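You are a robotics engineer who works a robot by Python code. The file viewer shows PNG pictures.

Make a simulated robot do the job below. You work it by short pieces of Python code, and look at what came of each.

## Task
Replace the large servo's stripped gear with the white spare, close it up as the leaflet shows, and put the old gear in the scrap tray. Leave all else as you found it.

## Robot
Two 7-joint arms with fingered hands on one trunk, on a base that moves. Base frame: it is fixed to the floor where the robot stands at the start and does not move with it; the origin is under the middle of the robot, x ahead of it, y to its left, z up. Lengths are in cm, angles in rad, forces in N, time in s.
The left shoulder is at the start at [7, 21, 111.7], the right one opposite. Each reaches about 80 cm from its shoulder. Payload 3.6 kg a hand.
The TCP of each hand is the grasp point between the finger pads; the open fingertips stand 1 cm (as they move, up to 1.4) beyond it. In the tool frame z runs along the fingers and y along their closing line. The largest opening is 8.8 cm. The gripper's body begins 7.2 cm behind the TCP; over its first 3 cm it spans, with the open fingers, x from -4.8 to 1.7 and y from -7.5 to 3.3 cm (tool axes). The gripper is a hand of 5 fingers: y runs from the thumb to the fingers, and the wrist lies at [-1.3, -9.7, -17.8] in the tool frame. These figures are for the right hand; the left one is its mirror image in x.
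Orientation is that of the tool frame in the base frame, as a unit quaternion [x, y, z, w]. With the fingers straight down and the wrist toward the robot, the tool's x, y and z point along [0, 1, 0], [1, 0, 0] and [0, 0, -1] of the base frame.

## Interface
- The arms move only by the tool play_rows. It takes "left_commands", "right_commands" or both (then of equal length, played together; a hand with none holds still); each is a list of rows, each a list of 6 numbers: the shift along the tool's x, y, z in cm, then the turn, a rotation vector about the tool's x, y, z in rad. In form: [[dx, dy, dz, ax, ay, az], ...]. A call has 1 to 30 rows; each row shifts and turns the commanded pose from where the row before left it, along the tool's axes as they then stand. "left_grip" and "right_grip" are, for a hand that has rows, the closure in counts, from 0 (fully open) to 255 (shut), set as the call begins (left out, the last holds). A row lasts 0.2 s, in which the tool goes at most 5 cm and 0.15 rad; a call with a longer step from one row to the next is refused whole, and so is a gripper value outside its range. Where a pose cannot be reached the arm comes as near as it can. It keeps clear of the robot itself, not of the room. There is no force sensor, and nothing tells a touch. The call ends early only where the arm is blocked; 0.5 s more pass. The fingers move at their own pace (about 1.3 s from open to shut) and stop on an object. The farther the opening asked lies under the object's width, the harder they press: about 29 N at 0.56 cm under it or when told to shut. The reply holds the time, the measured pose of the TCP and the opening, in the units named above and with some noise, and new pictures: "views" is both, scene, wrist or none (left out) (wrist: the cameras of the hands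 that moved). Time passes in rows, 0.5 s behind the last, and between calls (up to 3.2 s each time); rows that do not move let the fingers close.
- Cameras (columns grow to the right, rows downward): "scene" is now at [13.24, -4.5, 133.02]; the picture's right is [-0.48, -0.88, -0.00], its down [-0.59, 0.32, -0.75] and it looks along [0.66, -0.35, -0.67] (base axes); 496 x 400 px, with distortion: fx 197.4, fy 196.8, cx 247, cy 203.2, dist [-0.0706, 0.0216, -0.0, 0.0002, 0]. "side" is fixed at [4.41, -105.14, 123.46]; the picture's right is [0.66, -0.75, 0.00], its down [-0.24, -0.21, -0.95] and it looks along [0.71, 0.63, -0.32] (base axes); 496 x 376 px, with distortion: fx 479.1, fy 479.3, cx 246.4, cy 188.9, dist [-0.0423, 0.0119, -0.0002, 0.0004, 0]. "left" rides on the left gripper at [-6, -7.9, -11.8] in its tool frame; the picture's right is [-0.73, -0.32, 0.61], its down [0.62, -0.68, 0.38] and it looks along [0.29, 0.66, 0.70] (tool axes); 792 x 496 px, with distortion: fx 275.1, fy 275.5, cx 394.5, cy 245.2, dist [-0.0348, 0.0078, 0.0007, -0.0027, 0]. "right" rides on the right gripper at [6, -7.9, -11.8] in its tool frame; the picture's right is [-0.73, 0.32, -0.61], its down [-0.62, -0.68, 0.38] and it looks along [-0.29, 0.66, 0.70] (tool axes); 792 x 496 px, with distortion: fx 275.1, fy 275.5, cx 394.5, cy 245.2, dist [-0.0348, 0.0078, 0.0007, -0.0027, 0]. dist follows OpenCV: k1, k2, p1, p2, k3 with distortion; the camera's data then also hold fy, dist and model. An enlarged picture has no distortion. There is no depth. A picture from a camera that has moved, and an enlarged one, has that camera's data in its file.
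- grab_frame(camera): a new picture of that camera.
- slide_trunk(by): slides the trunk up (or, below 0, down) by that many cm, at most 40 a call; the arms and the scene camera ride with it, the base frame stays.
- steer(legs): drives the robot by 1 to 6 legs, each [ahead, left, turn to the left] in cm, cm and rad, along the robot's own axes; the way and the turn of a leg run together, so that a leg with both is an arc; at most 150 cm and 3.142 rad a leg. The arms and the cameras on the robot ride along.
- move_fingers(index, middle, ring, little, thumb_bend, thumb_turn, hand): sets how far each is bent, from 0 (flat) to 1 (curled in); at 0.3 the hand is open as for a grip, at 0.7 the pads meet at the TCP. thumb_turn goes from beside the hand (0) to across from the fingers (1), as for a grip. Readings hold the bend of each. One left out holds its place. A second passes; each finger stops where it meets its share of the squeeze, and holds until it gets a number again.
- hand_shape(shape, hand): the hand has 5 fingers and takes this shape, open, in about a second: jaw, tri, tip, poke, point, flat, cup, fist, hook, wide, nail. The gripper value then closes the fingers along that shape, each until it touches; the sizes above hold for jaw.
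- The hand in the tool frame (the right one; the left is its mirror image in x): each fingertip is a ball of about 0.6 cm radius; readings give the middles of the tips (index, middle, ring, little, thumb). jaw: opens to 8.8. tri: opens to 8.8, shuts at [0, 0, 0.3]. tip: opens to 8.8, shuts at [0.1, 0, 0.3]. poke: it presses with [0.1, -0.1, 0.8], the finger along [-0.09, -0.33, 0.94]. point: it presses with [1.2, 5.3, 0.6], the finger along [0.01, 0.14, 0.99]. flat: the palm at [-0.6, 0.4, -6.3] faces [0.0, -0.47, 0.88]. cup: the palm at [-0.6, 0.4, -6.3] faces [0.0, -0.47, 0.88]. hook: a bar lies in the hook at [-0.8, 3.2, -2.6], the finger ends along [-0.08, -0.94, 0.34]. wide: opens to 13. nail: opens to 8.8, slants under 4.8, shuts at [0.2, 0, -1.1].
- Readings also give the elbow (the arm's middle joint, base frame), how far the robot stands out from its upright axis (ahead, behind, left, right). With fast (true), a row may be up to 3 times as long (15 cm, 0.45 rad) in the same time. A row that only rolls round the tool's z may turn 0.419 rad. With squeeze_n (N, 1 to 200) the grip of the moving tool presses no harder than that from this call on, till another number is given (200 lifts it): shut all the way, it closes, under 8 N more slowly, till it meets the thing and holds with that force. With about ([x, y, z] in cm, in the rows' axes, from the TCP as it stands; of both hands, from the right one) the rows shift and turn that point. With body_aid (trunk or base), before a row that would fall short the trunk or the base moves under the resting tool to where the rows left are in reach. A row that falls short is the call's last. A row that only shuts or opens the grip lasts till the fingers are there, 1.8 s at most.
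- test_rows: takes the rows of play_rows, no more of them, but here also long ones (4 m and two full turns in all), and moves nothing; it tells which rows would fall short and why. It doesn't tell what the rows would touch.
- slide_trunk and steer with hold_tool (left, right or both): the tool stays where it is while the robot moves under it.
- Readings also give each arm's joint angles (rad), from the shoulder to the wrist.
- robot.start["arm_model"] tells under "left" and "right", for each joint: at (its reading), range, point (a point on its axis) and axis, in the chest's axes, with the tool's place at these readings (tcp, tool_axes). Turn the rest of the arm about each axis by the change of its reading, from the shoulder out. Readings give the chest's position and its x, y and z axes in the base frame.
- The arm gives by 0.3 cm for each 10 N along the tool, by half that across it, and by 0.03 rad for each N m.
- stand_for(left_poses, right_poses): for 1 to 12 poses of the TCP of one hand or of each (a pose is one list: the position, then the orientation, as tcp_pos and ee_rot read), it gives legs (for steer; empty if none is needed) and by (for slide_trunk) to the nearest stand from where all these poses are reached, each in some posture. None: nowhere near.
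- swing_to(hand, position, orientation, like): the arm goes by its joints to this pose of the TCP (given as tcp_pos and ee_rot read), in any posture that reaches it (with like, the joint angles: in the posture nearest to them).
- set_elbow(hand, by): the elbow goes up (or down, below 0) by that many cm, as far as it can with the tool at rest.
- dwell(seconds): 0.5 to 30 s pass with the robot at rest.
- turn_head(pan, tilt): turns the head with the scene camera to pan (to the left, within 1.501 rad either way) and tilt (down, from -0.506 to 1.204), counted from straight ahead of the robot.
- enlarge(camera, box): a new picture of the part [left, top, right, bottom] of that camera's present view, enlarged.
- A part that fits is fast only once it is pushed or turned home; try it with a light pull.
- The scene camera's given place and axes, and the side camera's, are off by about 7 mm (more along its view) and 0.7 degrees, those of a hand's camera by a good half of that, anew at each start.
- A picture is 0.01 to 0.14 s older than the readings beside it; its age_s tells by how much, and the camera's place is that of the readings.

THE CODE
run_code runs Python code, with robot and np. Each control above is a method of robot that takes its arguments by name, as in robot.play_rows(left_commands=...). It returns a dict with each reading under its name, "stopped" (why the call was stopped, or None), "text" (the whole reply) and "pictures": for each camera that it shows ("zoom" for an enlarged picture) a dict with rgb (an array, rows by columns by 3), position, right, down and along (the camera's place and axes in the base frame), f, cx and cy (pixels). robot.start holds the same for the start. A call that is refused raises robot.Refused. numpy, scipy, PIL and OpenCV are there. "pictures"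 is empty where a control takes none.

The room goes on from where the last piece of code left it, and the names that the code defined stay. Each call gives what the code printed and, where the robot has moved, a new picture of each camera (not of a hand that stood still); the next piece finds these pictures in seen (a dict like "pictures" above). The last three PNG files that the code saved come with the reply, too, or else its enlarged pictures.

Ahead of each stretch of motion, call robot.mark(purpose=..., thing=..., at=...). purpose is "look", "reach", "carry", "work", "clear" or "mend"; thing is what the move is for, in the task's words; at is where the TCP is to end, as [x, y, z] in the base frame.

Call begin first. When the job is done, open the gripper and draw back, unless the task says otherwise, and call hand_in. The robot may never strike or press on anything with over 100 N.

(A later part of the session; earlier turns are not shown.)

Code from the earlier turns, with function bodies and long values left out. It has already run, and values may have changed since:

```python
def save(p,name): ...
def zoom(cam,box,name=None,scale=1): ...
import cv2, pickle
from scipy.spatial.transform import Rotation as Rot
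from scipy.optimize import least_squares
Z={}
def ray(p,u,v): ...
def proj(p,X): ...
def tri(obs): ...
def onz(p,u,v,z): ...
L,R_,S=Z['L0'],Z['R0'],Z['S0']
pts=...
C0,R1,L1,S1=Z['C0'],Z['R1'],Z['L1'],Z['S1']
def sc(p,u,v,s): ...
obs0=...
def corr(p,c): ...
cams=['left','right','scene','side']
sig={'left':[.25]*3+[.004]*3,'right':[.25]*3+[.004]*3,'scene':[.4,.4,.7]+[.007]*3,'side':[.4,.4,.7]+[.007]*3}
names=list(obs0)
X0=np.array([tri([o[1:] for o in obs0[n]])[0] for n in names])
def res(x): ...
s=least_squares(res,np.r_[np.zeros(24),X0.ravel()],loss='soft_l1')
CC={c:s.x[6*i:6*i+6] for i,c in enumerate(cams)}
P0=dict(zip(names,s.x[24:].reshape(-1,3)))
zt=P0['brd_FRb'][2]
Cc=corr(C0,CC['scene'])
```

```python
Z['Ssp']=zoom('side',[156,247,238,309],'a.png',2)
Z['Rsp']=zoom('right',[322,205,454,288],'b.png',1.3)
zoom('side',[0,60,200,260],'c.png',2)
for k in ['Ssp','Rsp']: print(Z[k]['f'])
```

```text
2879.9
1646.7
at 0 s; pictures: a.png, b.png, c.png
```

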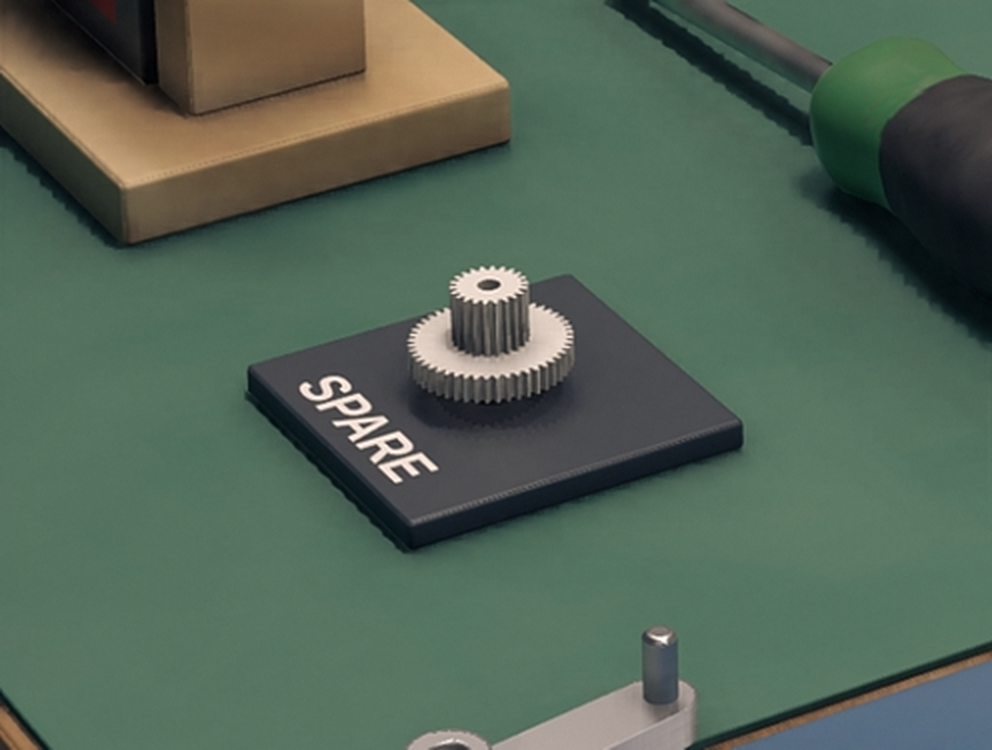

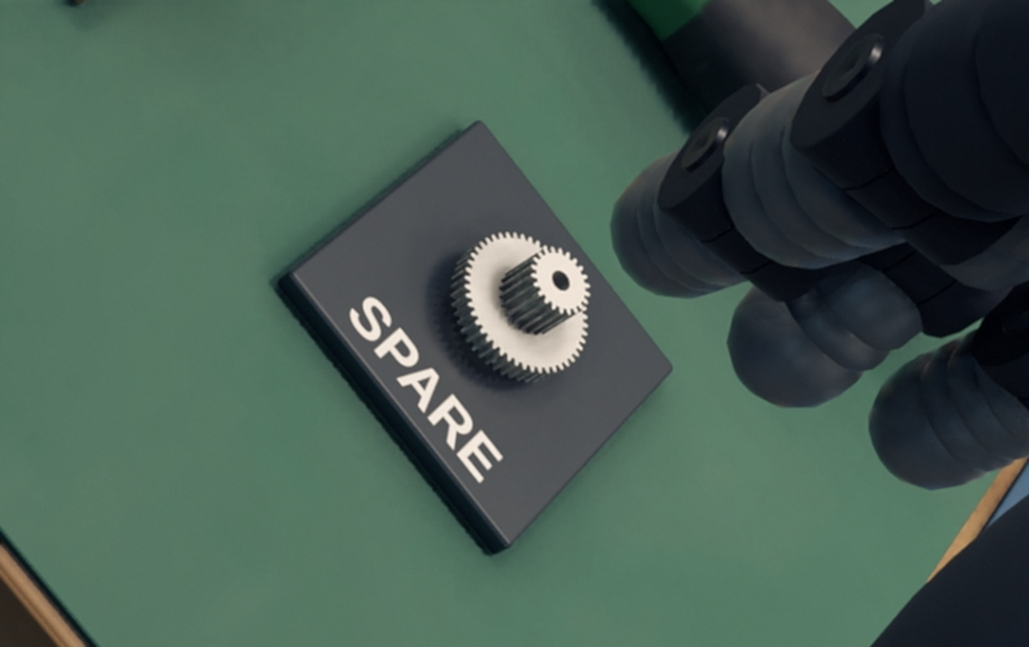

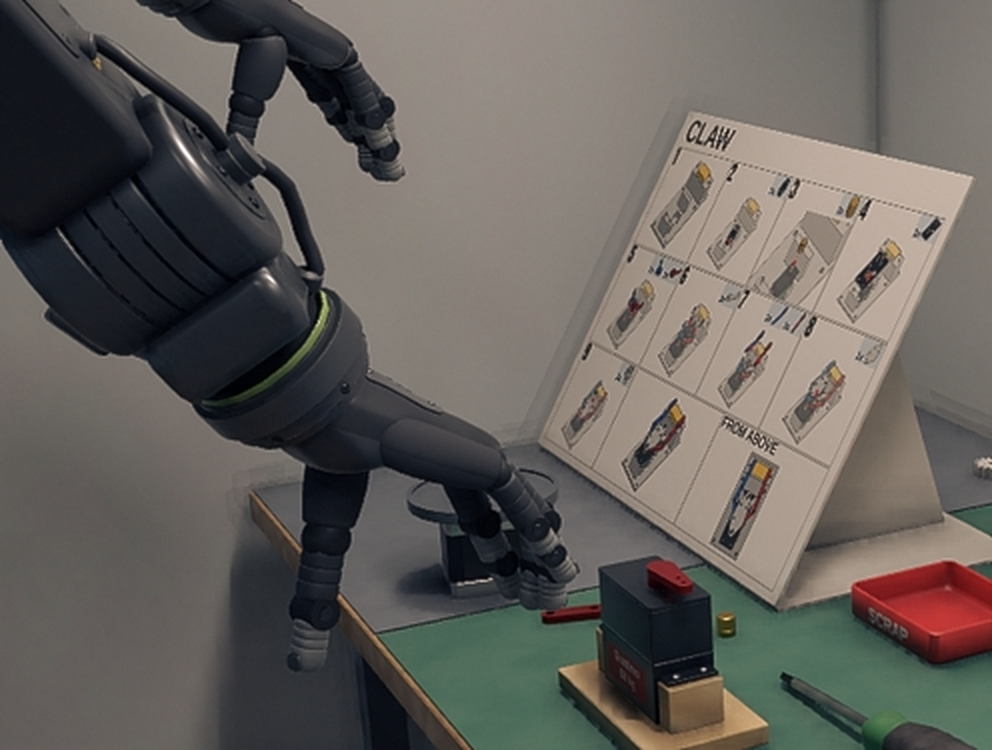

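```python
AM=robot.start['arm_model']
def fk(h,q,full=False):
    m=AM[h];R=np.eye(3);t=np.zeros(3);P=[]
    for i in range(7):
        a=np.array(m['axis'][i]);a=a/np.linalg.norm(a);p=np.array(m['point'][i])
        P.append(R@p+t)
        Ri=Rot.from_rotvec(a*(q[i]-m['at'][i])).as_matrix()
        t=t+R@(p-Ri@p);R=R@Ri
    T=np.array(m['tool_axes']).T
    return (R@np.array(m['tcp'])+t,R@T)+((np.array(P),) if full else ())
def ik(h,pos,Rm,q0,w=0.02):
    lo,hi=np.array(AM[h]['range']).T
    def f(q):
        p,R=fk(h,q); return np.r_[p-pos,20*Rot.from_matrix(R@Rm.T).as_rotvec(),w*(q-q0)]
    s=least_squares(f,np.clip(q0,lo+1e-3,hi-1e-3),bounds=(lo,hi))
    return s.x,np.linalg.norm(s.fun[:6])
Rdown=np.array([[0,1,0],[1,0,0],[0,0,-1.]]).T
def Rz(a): return Rot.from_rotvec([0,0,a]).as_matrix()
q0=np.array(AM['right']['at'])
for ah in (50,54,58):
  for lf in (-8,-14):
    print('ahead',ah,'left',lf)
    q=q0
    for n,(a,l,z) in {'servo':(0,-1.3,87),'up':(0,-1.3,94),'front':(-7,0,81),'frontL':(-7,8,81),'spare':(-1,-14.6,81.5),'tray':(19.5,1.9,83)}.items():
        q,e=ik('right',np.array([ah+a,lf+l,z-111.8]),Rdown,q0); print('  ',n,q,round(e,2),fk('right',q,1)[2][3])
```

```text
ahead 50 left -8
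   servo [-1.152  2.566  0.85   2.094  0.879 -0.953  1.812] 1.47 [ 32.07  -35.719   9.343]
   up [-1.054  2.566  0.972  2.088  1.101 -1.065  1.669] 0.0 [ 31.004 -35.533  12.084]
   front [-1.152  2.566  0.68   2.293  0.619 -0.924  2.107] 4.33 [ 32.033 -36.018   8.952]
   frontL [-1.152  2.566  0.784  2.289  0.689 -0.845  2.071] 9.51 [ 32.062 -35.83    9.186]
   spare [-1.034  2.475  0.378  2.091  0.513 -0.672  2.032] 0.0 [ 29.368 -38.958  10.505]
   tray [-1.152  2.566  0.745  1.69   0.914 -0.468  1.627] 13.53 [ 32.054 -35.898   9.097]
ahead 50 left -14
   servo [-1.006  2.566  0.616  2.11   0.837 -0.814  1.872] 0.0 [ 30.471 -36.137  12.392]
   up [-0.784  2.566  0.603  2.139  1.106 -0.774  1.7  ] 0.0 [ 27.17  -36.155  17.307]
   front [-1.152  2.566  0.575  2.295  0.529 -0.978  2.161] 0.79 [ 31.984 -36.225   8.734]
   frontL [-1.152  2.566  0.709  2.292  0.641 -0.905  2.095] 5.58 [ 32.043 -35.963   9.016]
   spare [-0.976  2.293  0.303  2.049  0.508 -0.57   1.846] 0.0 [ 25.585 -43.292   9.574]
   tray [-1.152  2.566  0.682  1.622  0.971 -0.438  1.55 ] 10.52 [ 32.034 -36.014   8.957]
ahead 54 left -8
   servo [-1.152  2.566  0.839  1.971  0.926 -0.845  1.714] 2.55 [ 32.069 -35.737   9.317]
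   up [-1.152  2.566  1.055  1.929  1.12  -1.061  1.523] 0.13 [ 32.042 -35.43    9.863]
   front [-1.152  2.566  0.689  2.18   0.664 -0.837  2.026] 4.74 [ 32.036 -36.002   8.971]
   frontL [-1.152  2.566  0.784  2.195  0.714 -0.78   2.009] 9.94 [ 32.062 -35.83    9.185]
   spare [-1.065  2.55   0.393  1.932  0.611 -0.566  1.975] 0.0 [ 30.811 -37.029  10.443]
   tray [-1.152  2.566  0.742  1.631  0.926 -0.423  1.597] 15.95 [ 32.053 -35.903   9.09 ]
ahead 54 left -14
   servo [-1.085  2.566  0.695  1.946  0.932 -0.782  1.707] 0.0 [ 31.387 -35.987  10.656]
   up [-0.883  2.566  0.679  1.974  1.182 -0.772  1.547] 0.0 [ 28.761 -36.01   15.366]
   front [-1.152  2.566  0.596  2.164  0.598 -0.869  2.062] 1.17 [ 31.995 -36.182   8.776]
   frontL [-1.152  2.566  0.715  2.184  0.68  -0.824  2.019] 5.99 [ 32.045 -35.953   9.029]
   spare [-1.03   2.389  0.337  1.892  0.612 -0.474  1.808] 0.0 [ 27.869 -41.113   9.658]
   tray [-1.152  2.566  0.681  1.563  0.989 -0.392  1.515] 13.1 [ 32.033 -36.017   8.954]
ahead 58 left -8
   servo [-1.152  2.566  0.826  1.862  0.972 -0.742  1.626] 4.03 [ 32.068 -35.759   9.285]
   up [-1.152  2.566  1.026  1.811  1.157 -0.943  1.426] 1.59 [ 32.051 -35.466   9.786]
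   front [-1.152  2.566  0.693  2.071  0.709 -0.749  1.946] 5.54 [ 32.038 -35.994   8.98 ]
   frontL [-1.152  2.566  0.782  2.104  0.739 -0.715  1.95 ] 10.69 [ 32.062 -35.833   9.181]
   spare [-1.138  2.566  0.475  1.76   0.785 -0.51   1.774] 0.0 [ 31.802 -36.435   8.887]
   tray [-1.152  2.566  0.74   1.579  0.93  -0.385  1.576] 18.53 [ 32.052 -35.907   9.085]
ahead 58 left -14
   servo [-1.152  2.566  0.762  1.79   1.02  -0.737  1.546] 0.59 [ 32.058 -35.868   9.136]
   up [-1.003  2.566  0.788  1.797  1.25  -0.795  1.38 ] 0.0 [ 30.425 -35.816  12.866]
   front [-1.152  2.566  0.609  2.037  0.67  -0.757  1.959] 2.01 [ 32.002 -36.157   8.802]
   frontL [-1.152  2.566  0.717  2.08   0.719 -0.743  1.945] 6.78 [ 32.046 -35.949   9.034]
   spare [-1.082  2.493  0.345  1.72   0.75  -0.369  1.741] 0.0 [ 30.096 -38.588   9.489]
   tray [-1.152  2.566  0.68   1.512  0.997 -0.354  1.494] 15.84 [ 32.033 -36.017   8.953]
at 0 s; pictures: none, as the robot has not moved
```

```python
rng=np.random.default_rng(0)
def ikbest(h,pos,Rm,n=25,show=False):
    lo,hi=np.array(AM[h]['range']).T; mid=(lo+hi)/2; out=[]
    for i in range(n):
        def f(q,w):
            p,R=fk(h,q); return np.r_[p-pos,20*Rot.from_matrix(R@Rm.T).as_rotvec(),w*((q-mid)/((hi-lo)/2))**3]
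        s=least_squares(f,rng.uniform(lo,hi),bounds=(lo,hi),args=(.3,),max_nfev=80)
        e=np.linalg.norm(s.fun[:6])
        if e<.15 and not any(np.abs(s.x-o[1]).max()<.2 for o in out): out.append((min((s.x-lo).min(),(hi-s.x).min()),s.x))
    out.sort(key=lambda o:-o[0]); return out
for P in ([52,-12,87],[45,-5,81],[71.5,-9,83]):
    print(P)
    for m,q in ikbest('right',np.array(P)-[0,0,111.8],Rdown,14): print('  ',round(m,2),q,fk('right',q,1)[2][3])
print(robot.stand_for(right_poses=[[60.4,-33.5,87]+list(Rot.from_matrix(Rz(-.268)@Rdown).as_quat()),[80,-35.5,84]+list(Rot.from_matrix(Rz(-.268)@Rdown).as_quat())])['text'])
```

```text
[52, -12, 87]
   0.32 [ 1.78   0.683 -2.061  2.006 -2.276  1.089 -1.549] [ 31.851 -38.23    4.092]
   0.29 [ 1.727  0.704 -1.996  2.006  0.853 -1.125  1.557] [ 31.699 -38.684   2.872]
[45, -5, 81]
   0.26 [ 1.786  0.361 -2.269  2.106 -2.423  1.157 -1.053] [ 35.915 -29.596   4.634]
   0.2 [ 1.714  0.413 -2.188  2.106  0.699 -1.214  2.015] [ 35.704 -31.006   2.619]
[71.5, -9, 83]
   0.59 [ 1.467  0.199 -1.819  0.818 -1.953  0.82  -2.274] [ 37.12  -24.179  -3.73 ]
   0.49 [ 1.349  0.211 -1.517  0.818  0.962 -0.927  0.792] [ 36.628 -24.455  -6.43 ]
legs: [[22.5, 0.0, 0.0]]
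by: 0.0
at 0 s; pictures: scene, side
```

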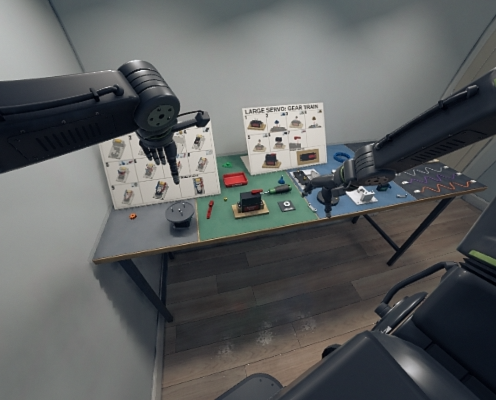

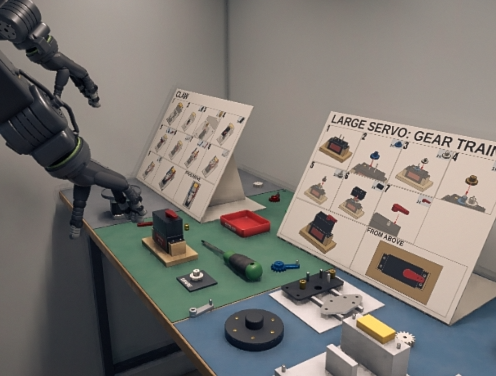

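```python
def ikm(h,pos,Rm,q0):
    lo,hi=np.array(AM[h]['range']).T; mid=(lo+hi)/2
    def f(q):
        p,R=fk(h,q); return np.r_[p-pos,20*Rot.from_matrix(R@Rm.T).as_rotvec(),.2*((q-mid)/((hi-lo)/2))**5]
    s=least_squares(f,np.clip(q0,lo+1e-3,hi-1e-3),bounds=(lo,hi))
    return s.x,np.linalg.norm(s.fun[:6]),min((s.x-lo).min(),(hi-s.x).min())
W={'servo':(0,-1.3,86),'up':(0,-1.3,94),'front':(-7,0,81),'frontL':(-7,9,81),'spare':(-1,-14.6,81.5),'tray':(18.5,1,83)}
for ah,lf,dz in [(52,-20,0),(52,-20,-8),(52,-24,-8),(50,-20,-14),(52,-28,-5)]:
    print(ah,lf,dz)
    for n,(a,l,z) in W.items():
        q,e,m=ikm('right',np.array([ah+a,lf+l,z-111.8-dz]),Rdown,q0); print('  ',n,q,round(e,2),round(m,2))
# joint-linear swing
qt,e,m=ikm('right',np.array([52,-12,97-111.8]),Rdown,np.array([1.73,.7,-2,2,.85,-1.12,1.56]));print(qt,e,m)
for t in np.linspace(0,1,11):
    p,R,P=fk('right',q0+(qt-q0)*t,1);print(p+[0,0,111.8],R[:,2],P[3])
```

```text
52 -20 0
   servo [-1.022  2.401  0.57   2.03   0.823 -0.719  1.68 ] 0.0 0.13
   up [-0.847  2.322  0.656  2.067  1.128 -0.809  1.401] 0.0 0.24
   front [-1.107  2.419  0.478  2.236  0.474 -0.865  2.041] 0.01 0.05
   frontL [-1.152  2.566  0.639  2.233  0.607 -0.904  2.086] 2.66 0.0
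   spare [-0.938  2.225  0.226  1.891  0.603 -0.389  1.657] 0.0 0.21
   tray [-1.152  2.566  0.596  1.513  1.081 -0.367  1.418] 8.32 0.0
52 -20 -8
   servo [-0.847  2.322  0.656  2.067  1.128 -0.809  1.401] 0.0 0.24
   up [-0.708  2.285  0.76   2.031  1.402 -0.932  1.171] 0.0 0.28
   front [-0.871  2.309  0.543  2.328  0.79  -0.886  1.767] 0.0 0.19
   frontL [-1.084  2.536  0.843  2.281  0.873 -1.086  1.905] 0.01 0.03
   spare [-0.678  2.106  0.258  1.968  1.11  -0.529  1.109] 0.0 0.46
   tray [-1.152  2.566  0.77   1.414  1.387 -0.529  1.056] 4.77 0.0
52 -24 -8
   servo [-0.768  2.246  0.547  2.05   1.158 -0.741  1.285] 0.0 0.32
   up [-0.627  2.21   0.651  2.014  1.436 -0.885  1.046] 0.0 0.36
   front [-0.765  2.206  0.404  2.316  0.783 -0.802  1.653] 0.0 0.2
   frontL [-0.994  2.436  0.714  2.314  0.831 -0.997  1.86 ] 0.0 0.13
   spare [-0.616  2.042  0.185  1.892  1.251 -0.485  0.88 ] 0.0 0.52
   tray [-1.152  2.566  0.715  1.333  1.528 -0.501  0.9  ] 3.43 0.0
50 -20 -14
   servo [-0.689  2.26   0.704  2.128  1.315 -0.916  1.266] 0.0 0.31
   up [-0.551  2.27   0.785  2.035  1.579 -1.027  1.066] 0.0 0.3
   front [-0.664  2.228  0.577  2.419  1.032 -0.951  1.6  ] 0.0 0.09
   frontL [-0.917  2.483  0.914  2.369  1.077 -1.126  1.822] 0.01 0.08
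   spare [-0.428  1.988  0.249  2.056  1.306 -0.725  0.886] 0.0 0.46
   tray [-1.152  2.566  0.947  1.357  1.495 -0.754  0.888] 1.78 0.0
52 -28 -5
   servo [-0.76   2.203  0.412  2.009  1.087 -0.623  1.26 ] 0.0 0.36
   up [-0.597  2.145  0.508  2.001  1.389 -0.788  0.981] 0.0 0.42
   front [-0.756  2.144  0.257  2.258  0.652 -0.695  1.648] 0.0 0.26
   frontL [-0.981  2.372  0.548  2.302  0.673 -0.897  1.89 ] 0.0 0.17
   spare [-0.676  2.032  0.118  1.778  1.328 -0.353  0.747] 0.0 0.48
   tray [-1.152  2.566  0.576  1.303  1.609 -0.377  0.843] 3.6 0.0
[ 2.061  0.692 -2.06   2.03   1.171 -1.113  1.463] 0.0009280215788658344 0.30088574445179495
[ 40.09 -42.3   95.35] [ 0.004 -0.002 -1.   ] [ 11.75 -40.05  23.64]
[ 38.975 -45.356  94.733] [ 0.084  0.107 -0.991] [  6.727 -44.318  20.043]
[ 38.711 -45.653  92.421] [ 0.14   0.236 -0.962] [  3.669 -47.696  14.895]
[ 39.83  -43.251  89.638] [ 0.164  0.37  -0.914] [  3.008 -50.076   9.127]
[ 42.098 -38.615  87.529] [ 0.147  0.488 -0.86 ] [  4.764 -51.39    3.752]
[ 44.803 -32.541  86.749] [ 0.091  0.569 -0.817] [  8.557 -51.618  -0.306]
[ 47.197 -26.009  87.342] [ 0.01   0.592 -0.806] [ 13.682 -50.78   -2.362]
[ 48.879 -20.01   88.924] [-0.068  0.545 -0.835] [ 19.238 -48.937  -2.068]
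[ 49.946 -15.383  91.06 ] [-0.11   0.425 -0.899] [ 24.272 -46.183   0.54 ]
[ 50.843 -12.662  93.63 ] [-0.09   0.237 -0.967] [ 27.938 -42.638   5.066]
[ 52. -12.  97.] [-0.  0. -1.] [ 29.622 -38.442  10.828]
at 0 s; pictures: none, as the robot has not moved
```

```python
qn=np.array([1.73,.7,-2,2,.85,-1.12,1.56]);ql=np.array(AM['left']['at'])
W={'servo':(0,-1.3,86),'up':(0,-1.3,94),'front':(-7,-4,81),'frontL':(-6.5,10,82.5),'spare':(-1,-14.6,81.5),'tray':(18.5,1,83)}
WL={'horn':(0,-1.3,88.7,0),'up':(0,-1.3,94,0),'standby':(0,22,95,-.9)}
for ah,lf,dz in [(52,-4,0),(52,-4,8),(50,-4,8),(52,-8,8),(54,-4,4)]:
    print(ah,lf,dz)
    for n,(a,l,z) in W.items():
        q,e,m=ikm('right',np.array([ah+a,lf+l,z-111.8-dz]),Rdown,qn); print('  ',n,q,round(e,2),round(m,2))
    for n,(a,l,z,y) in WL.items():
        q,e,m=ikm('left',np.array([ah+a,lf+l,z-111.8-dz]),Rz(y)@Rdown,ql); print('  L',n,q,round(e,2),round(m,2))
```

```text
52 -4 0
   servo [ 1.773  0.453 -2.075  1.915  0.894 -1.119  1.73 ] 0.0 0.3
   up [ 2.008  0.457 -2.083  1.952  1.134 -1.103  1.65 ] 0.0 0.31
   front [ 1.7    0.531 -2.188  2.153  0.65  -1.205  1.956] 0.0 0.21
   frontL [ 1.81   0.012 -2.182  1.86   0.957 -1.161  2.109] 0.0 0.25
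   spare [ 1.44   0.927 -1.838  2.017  0.664 -1.074  1.405] 0.0 0.34
   tray [ 1.379  0.08  -1.603  0.765  0.976 -0.94   0.899] 0.0 0.47
  L horn [ 1.879  0.086 -2.09   1.695  1.124 -1.106  1.805] 0.0 0.31
  L up [ 2.022  0.093 -2.078  1.711  1.277 -1.093  1.739] 0.0 0.32
  L standby [ 1.625  1.023 -1.612  1.853  1.654 -0.927 -0.088] 0.0 0.49
52 -4 8
   servo [ 1.506  0.449 -2.018  1.807  0.672 -1.126  1.733] 0.0 0.29
   up [ 1.773  0.453 -2.075  1.915  0.894 -1.119  1.73 ] 0.0 0.3
   front [ 1.372  0.549 -2.085  1.994  0.427 -1.216  1.888] 0.0 0.2
   frontL [ 1.535  0.021 -2.186  1.721  0.738 -1.201  2.09 ] 0.0 0.21
   spare [ 1.111  0.874 -1.671  1.868  0.463 -1.014  1.384] 0.0 0.4
   tray [ 1.205 -0.08  -1.452  0.419  0.846 -0.769  0.752] 0.0 0.32
  L horn [ 1.637  0.083 -2.084  1.612  0.901 -1.13   1.84 ] 0.0 0.28
  L up [ 1.801  0.084 -2.093  1.675  1.048 -1.115  1.826] 0.0 0.3
  L standby [ 1.329  1.008 -1.484  1.826  1.482 -0.848 -0.107] 0.0 0.57
50 -4 8
   servo [ 1.538  0.449 -2.068  1.884  0.654 -1.15   1.812] 0.0 0.26
   up [ 1.809  0.451 -2.113  1.993  0.879 -1.134  1.807] 0.0 0.28
   front [ 1.4    0.536 -2.145  2.058  0.405 -1.251  1.966] 0.0 0.16
   frontL [ 1.566 -0.01  -2.225  1.784  0.743 -1.22   2.176] 0.0 0.19
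   spare [ 1.108  0.907 -1.698  1.943  0.424 -1.042  1.432] 0.0 0.37
   tray [ 1.19   0.065 -1.494  0.735  0.752 -0.871  0.941] 0.0 0.47
  L horn [ 1.674  0.071 -2.121  1.689  0.9   -1.143  1.925] 0.0 0.27
  L up [ 1.839  0.073 -2.12   1.752  1.047 -1.123  1.907] 0.0 0.29
  L standby [ 1.312  1.055 -1.478  1.914  1.44  -0.847 -0.054] 0.0 0.57
52 -8 8
   servo [ 1.459  0.59  -1.962  1.862  0.628 -1.113  1.645] 0.0 0.3
   up [ 1.74   0.598 -2.042  1.97   0.85  -1.118  1.645] 0.0 0.3
   front [ 1.273  0.719 -1.973  2.038  0.367 -1.191  1.748] 0.0 0.22
   frontL [ 1.537  0.149 -2.196  1.826  0.666 -1.204  2.085] 0.0 0.21
   spare [ 1.017  0.974 -1.552  1.863  0.485 -0.951  1.264] 0.0 0.46
   tray [ 1.185  0.082 -1.422  0.621  0.803 -0.807  0.776] 0.0 0.48
  L horn [ 1.614 -0.036 -2.063  1.488  0.946 -1.142  1.819] 0.0 0.27
  L up [ 1.78  -0.035 -2.071  1.553  1.096 -1.127  1.809] 0.0 0.29
  L standby [ 1.352  0.918 -1.514  1.841  1.393 -0.85   0.033] 0.0 0.56
54 -4 4
   servo [ 1.611  0.447 -2.011  1.789  0.799 -1.104  1.664] 0.0 0.31
   up [ 1.858  0.451 -2.051  1.86   1.024 -1.098  1.626] 0.0 0.32
   front [ 1.512  0.548 -2.097  2.014  0.558 -1.187  1.858] 0.0 0.23
   frontL [ 1.643  0.037 -2.159  1.732  0.845 -1.169  2.028] 0.0 0.25
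   spare [ 1.269  0.872 -1.732  1.871  0.596 -1.022  1.35 ] 0.0 0.39
   tray [ 1.29  -0.177 -1.435  0.211  0.987 -0.756  0.578] 0.26 0.18
  L horn [ 1.724  0.089 -2.06   1.581  1.013 -1.109  1.75 ] 0.0 0.3
  L up [ 1.876  0.092 -2.065  1.62   1.162 -1.097  1.714] 0.0 0.32
  L standby [ 1.482  0.972 -1.551  1.757  1.601 -0.89  -0.147] 0.0 0.52
at 0 s; pictures: none, as the robot has not moved
```

```python
ST=dict(robot.start); LOG=[]
def upd(r):
    for k,v in r.items():
        if k not in('pictures',): ST[k]=v
    LOG.append({k:v for k,v in r.items() if k!='pictures'})
    if r.get('stopped'): print('STOPPED',r['stopped'])
    return r
def pose(h): return np.array(ST[h+'_tcp_pos'],float),Rot.from_quat(ST[h+'_ee_rot']).as_matrix()
YAW=-0.268
ORG=np.array([60.72,-32.24,0.]); RS=Rz(YAW)
def Wd(a,l,z): return ORG+RS@np.array([a,l,z],float)
def Sv(P): return (np.array(P)-ORG)@RS
def quat(Rm): return [float(x) for x in Rot.from_matrix(Rm).as_quat()]
def fl(x): return [float(round(v,4)) for v in x]
tp=np.array([48,-30,104.]);Rm=Rz(.4)@Rdown
qt,e,m=ikm('right',tp-[0,0,111.6],Rm,qn);print(qt,e,m)
robot.mark(purpose='reach',thing="large servo's cover",at=fl(tp))
r=upd(robot.swing_to(hand='right',position=fl(tp),orientation=quat(Rm),like=fl(qt)));print(r['text'])
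Z['R2']=zoom('right',[200,20,560,300],'a.png',1.3)
```

```text
[ 2.084  1.35  -1.815  2.004  1.611 -1.134  0.283] 0.0010717736872254302 0.2793363013665884
time: 4.4
left_tcp_pos: [56.22, -8.56, 107.99]
left_ee_rot: [0.707, 0.707, 0.0, -0.001]
left_grip_width: 8.78
left_shape: jaw
left_bend: [0.3, 0.3, 0.3, 0.3, 0.3, 0.97]
left_fingertips: [[-0.54, 4.9, 0.21], [0.86, 4.97, 0.31], [2.34, 4.93, 0.05], [3.6, 4.82, -1.62], [0.0, -5.0, 0.05]]
left_joint angles: [1.984, 0.063, -1.665, 1.356, 1.365, -1.419, 1.319]
left_elbow: [35.42, 20.49, 124.26]
right_tcp_pos: [47.96, -30.07, 104.04]
right_ee_rot: [0.553, 0.833, -0.002, -0.001]
right_grip_width: 8.79
right_shape: jaw
right_bend: [0.3, 0.3, 0.3, 0.3, 0.3, 0.97]
right_fingertips: [[0.41, 4.86, 0.13], [-0.86, 5.0, 0.3], [-2.34, 4.93, 0.05], [-3.66, 4.74, -1.62], [-0.03, -5.08, 0.08]]
right_joint angles: [2.126, 1.356, -1.85, 2.032, 1.607, -1.136, 0.304]
right_elbow: [15.24, -50.33, 116.01]
trunk travel left (down, up): [-65.3, 28.7]
robot x, y, heading: [-0.24, 0.16, 0.001]
stands out: [62.6, 26.7, 27.0, 57.4]
chest position: [0.38, -0.2, 111.8]
chest axes: [[1.0, 0.0, -0.0027], [0.0, 1.0, 0.0016], [0.0027, -0.0016, 1.0]]
head pan, tilt: [-0.496, 0.726]
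at 4 s; pictures: scene, right, side, a.png
```

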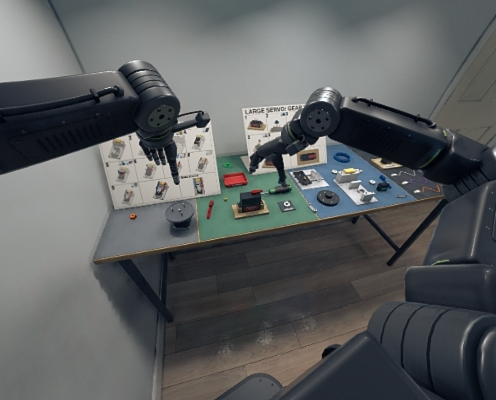

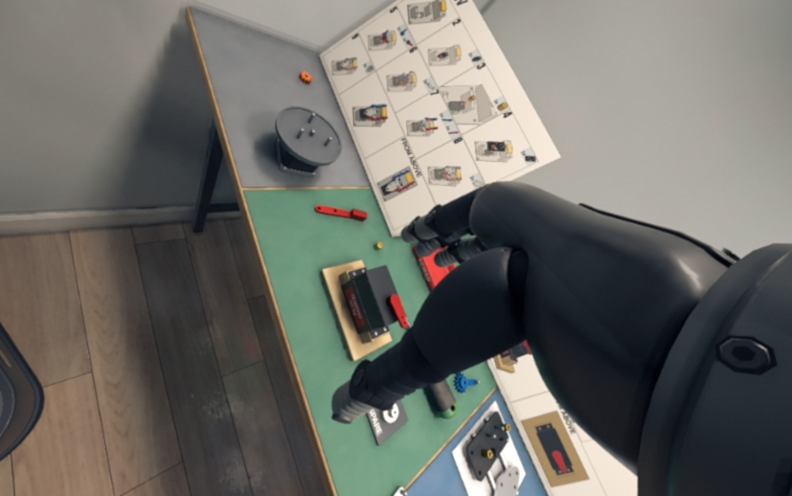

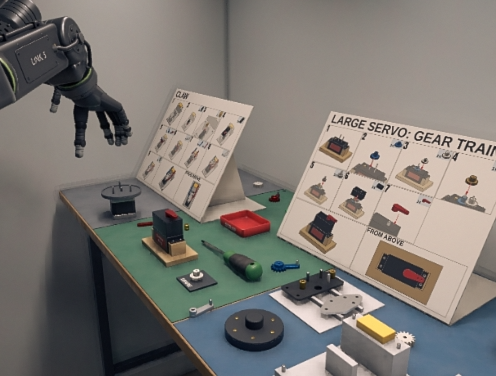

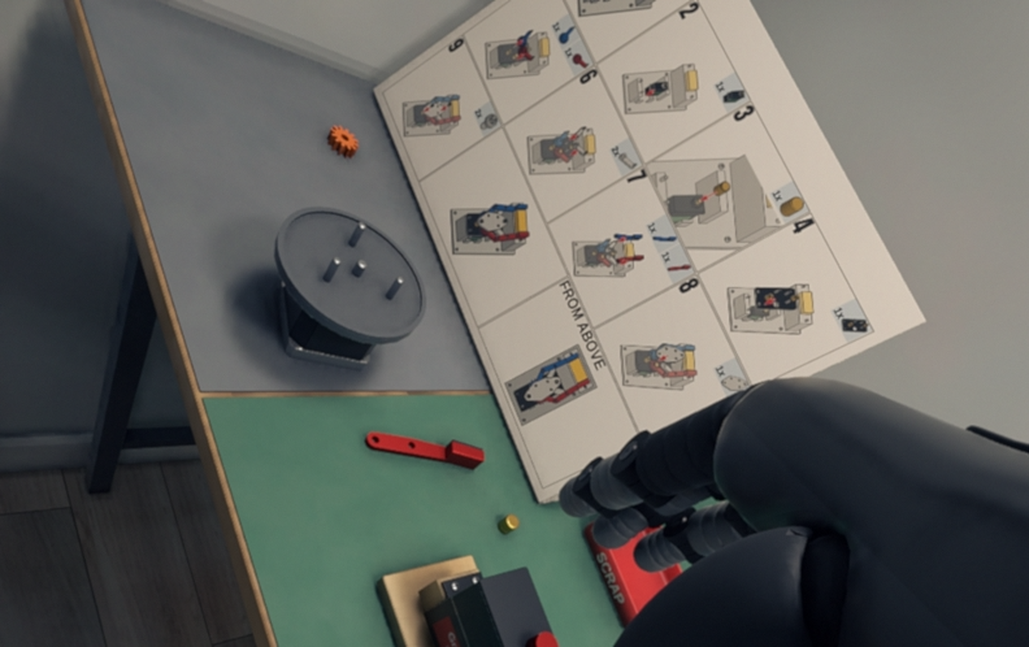

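```python
Z['R2b']=zoom('right',[290,235,450,375],'a.png',1.3)
Z['R2c']=zoom('right',[260,60,440,260])
Z['Sfull']=zoom('side',[80,160,300,330])
Z['Lfull']=zoom('left',[360,150,620,340])
robot.mark(purpose='reach',thing="large servo's horn",at=fl(Wd(4.2,-4.6,108)))
r=upd(robot.steer(legs=[[13.8,-13.1,-0.269]]));print(r['text'])
print(Sv(pose('left')[0]),Sv(pose('right')[0]))
```

```text
time: 6.3
left_tcp_pos: [63.69, -37.66, 107.88]
left_ee_rot: [0.794, 0.608, -0.001, -0.002]
left_grip_width: 8.78
left_shape: jaw
left_bend: [0.3, 0.3, 0.3, 0.3, 0.3, 0.97]
left_fingertips: [[-0.54, 4.9, 0.21], [0.86, 4.97, 0.31], [2.34, 4.93, 0.05], [3.6, 4.82, -1.62], [0.0, -5.0, 0.05]]
left_joint angles: [1.984, 0.061, -1.665, 1.353, 1.365, -1.419, 1.318]
left_elbow: [50.87, -4.56, 124.17]
right_tcp_pos: [50.15, -56.32, 103.93]
right_ee_rot: [0.658, 0.753, 0.0, -0.003]
right_grip_width: 8.79
right_shape: jaw
right_bend: [0.3, 0.3, 0.3, 0.3, 0.3, 0.97]
right_fingertips: [[0.41, 4.86, 0.13], [-0.86, 5.0, 0.3], [-2.34, 4.93, 0.05], [-3.66, 4.74, -1.62], [-0.03, -5.08, 0.08]]
right_joint angles: [2.126, 1.356, -1.85, 2.028, 1.609, -1.136, 0.302]
right_elbow: [13.13, -67.22, 116.01]
trunk travel left (down, up): [-65.4, 28.6]
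robot x, y, heading: [11.78, -14.76, -0.265]
stands out: [62.7, 26.7, 26.8, 57.5]
chest position: [11.86, -14.99, 111.78]
chest axes: [[0.9651, -0.2618, -0.0036], [0.2618, 0.9651, 0.0029], [0.0027, -0.0037, 1.0]]
head pan, tilt: [-0.496, 0.726]
[  4.299  -4.44  107.88 ] [ -3.816 -26.019 103.93 ]
at 6 s; pictures: scene, right, left, side, a.png
```

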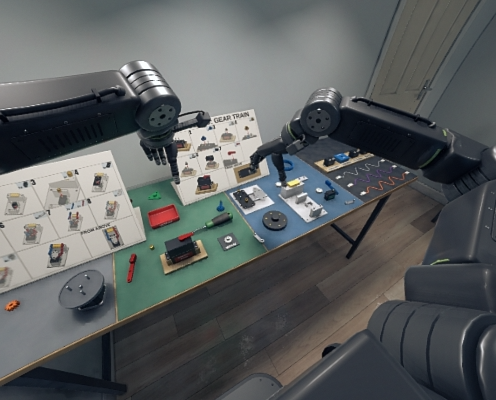

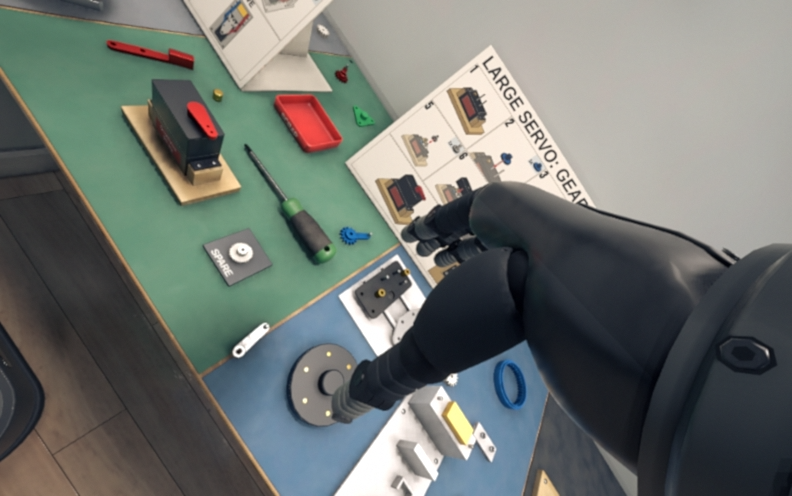

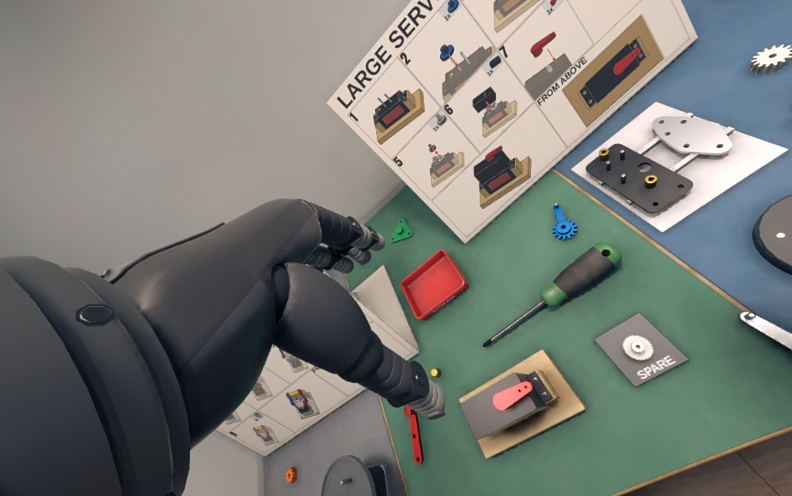

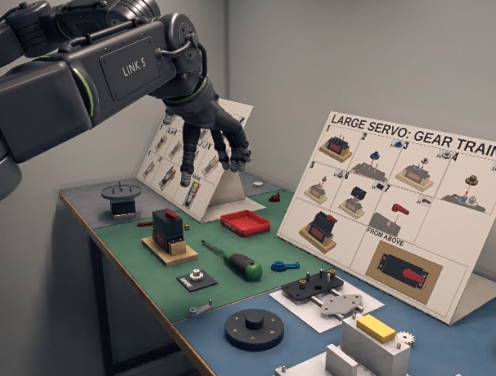

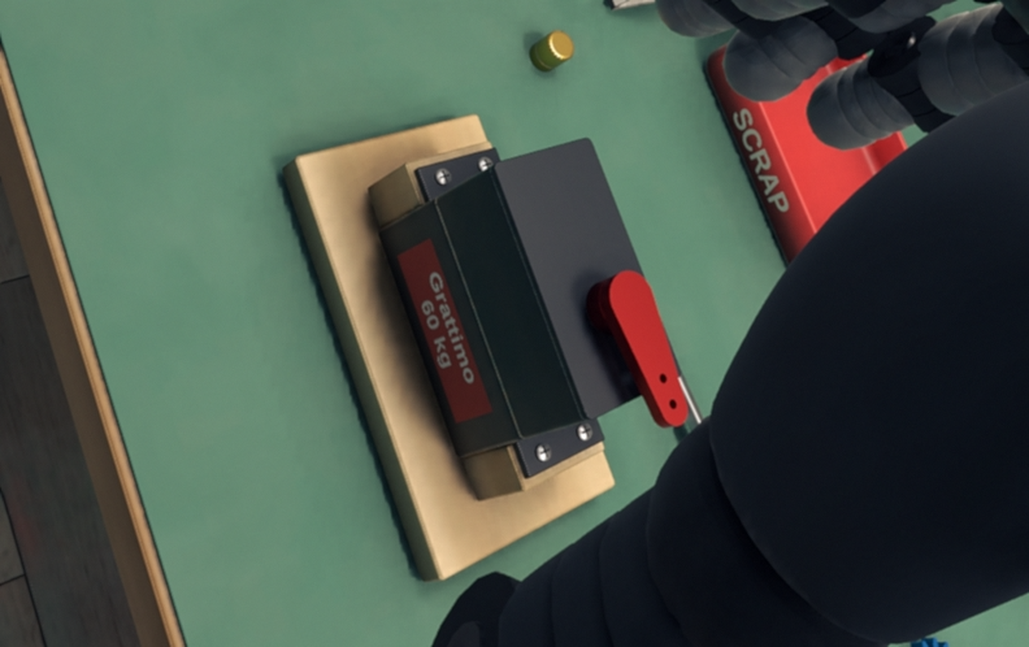

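```python
Z['L3']=zoom('left',[425,340,615,465],'a.png',1.3)
Z['R3']=zoom('right',[90,70,280,215],'b.png',1.3)
Z['C3']=zoom('scene',[150,218,232,284],'c.png',2)
```

```text
at 6 s; pictures: a.png, b.png, c.png
```

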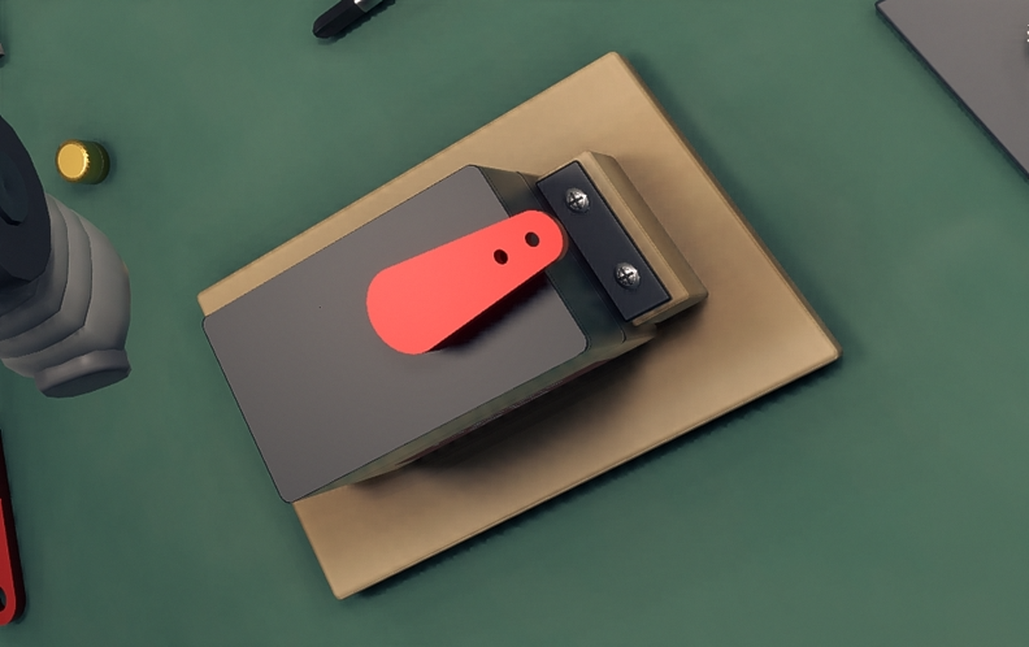

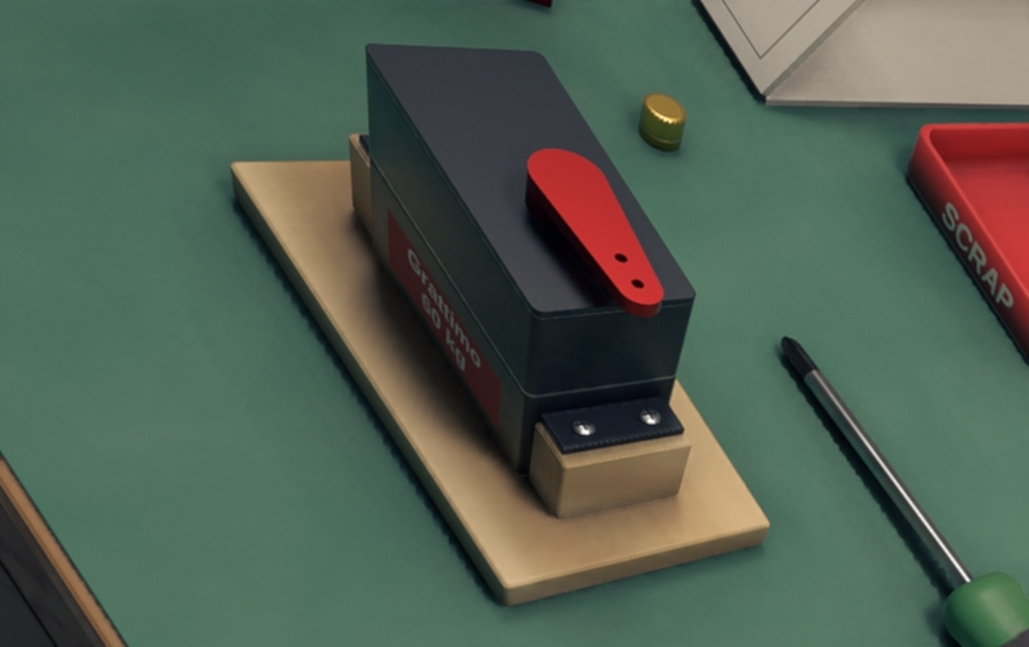

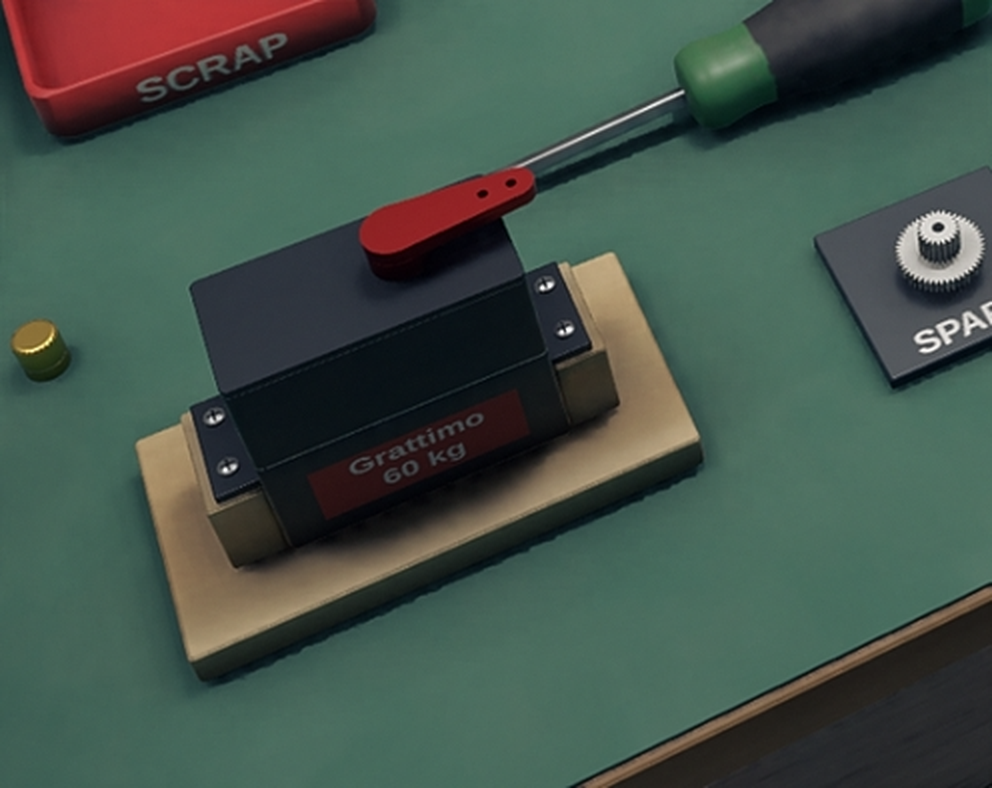

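```python
Z['L3b']=zoom('left',[380,200,710,410],'a.png',1.3)
Z['R3b']=zoom('right',[90,30,400,300],'b.png',1.3)
Z['L3c']=zoom('left',[340,30,560,190],'c.png',1.3)
```

```text
at 6 s; pictures: a.png, b.png, c.png
```

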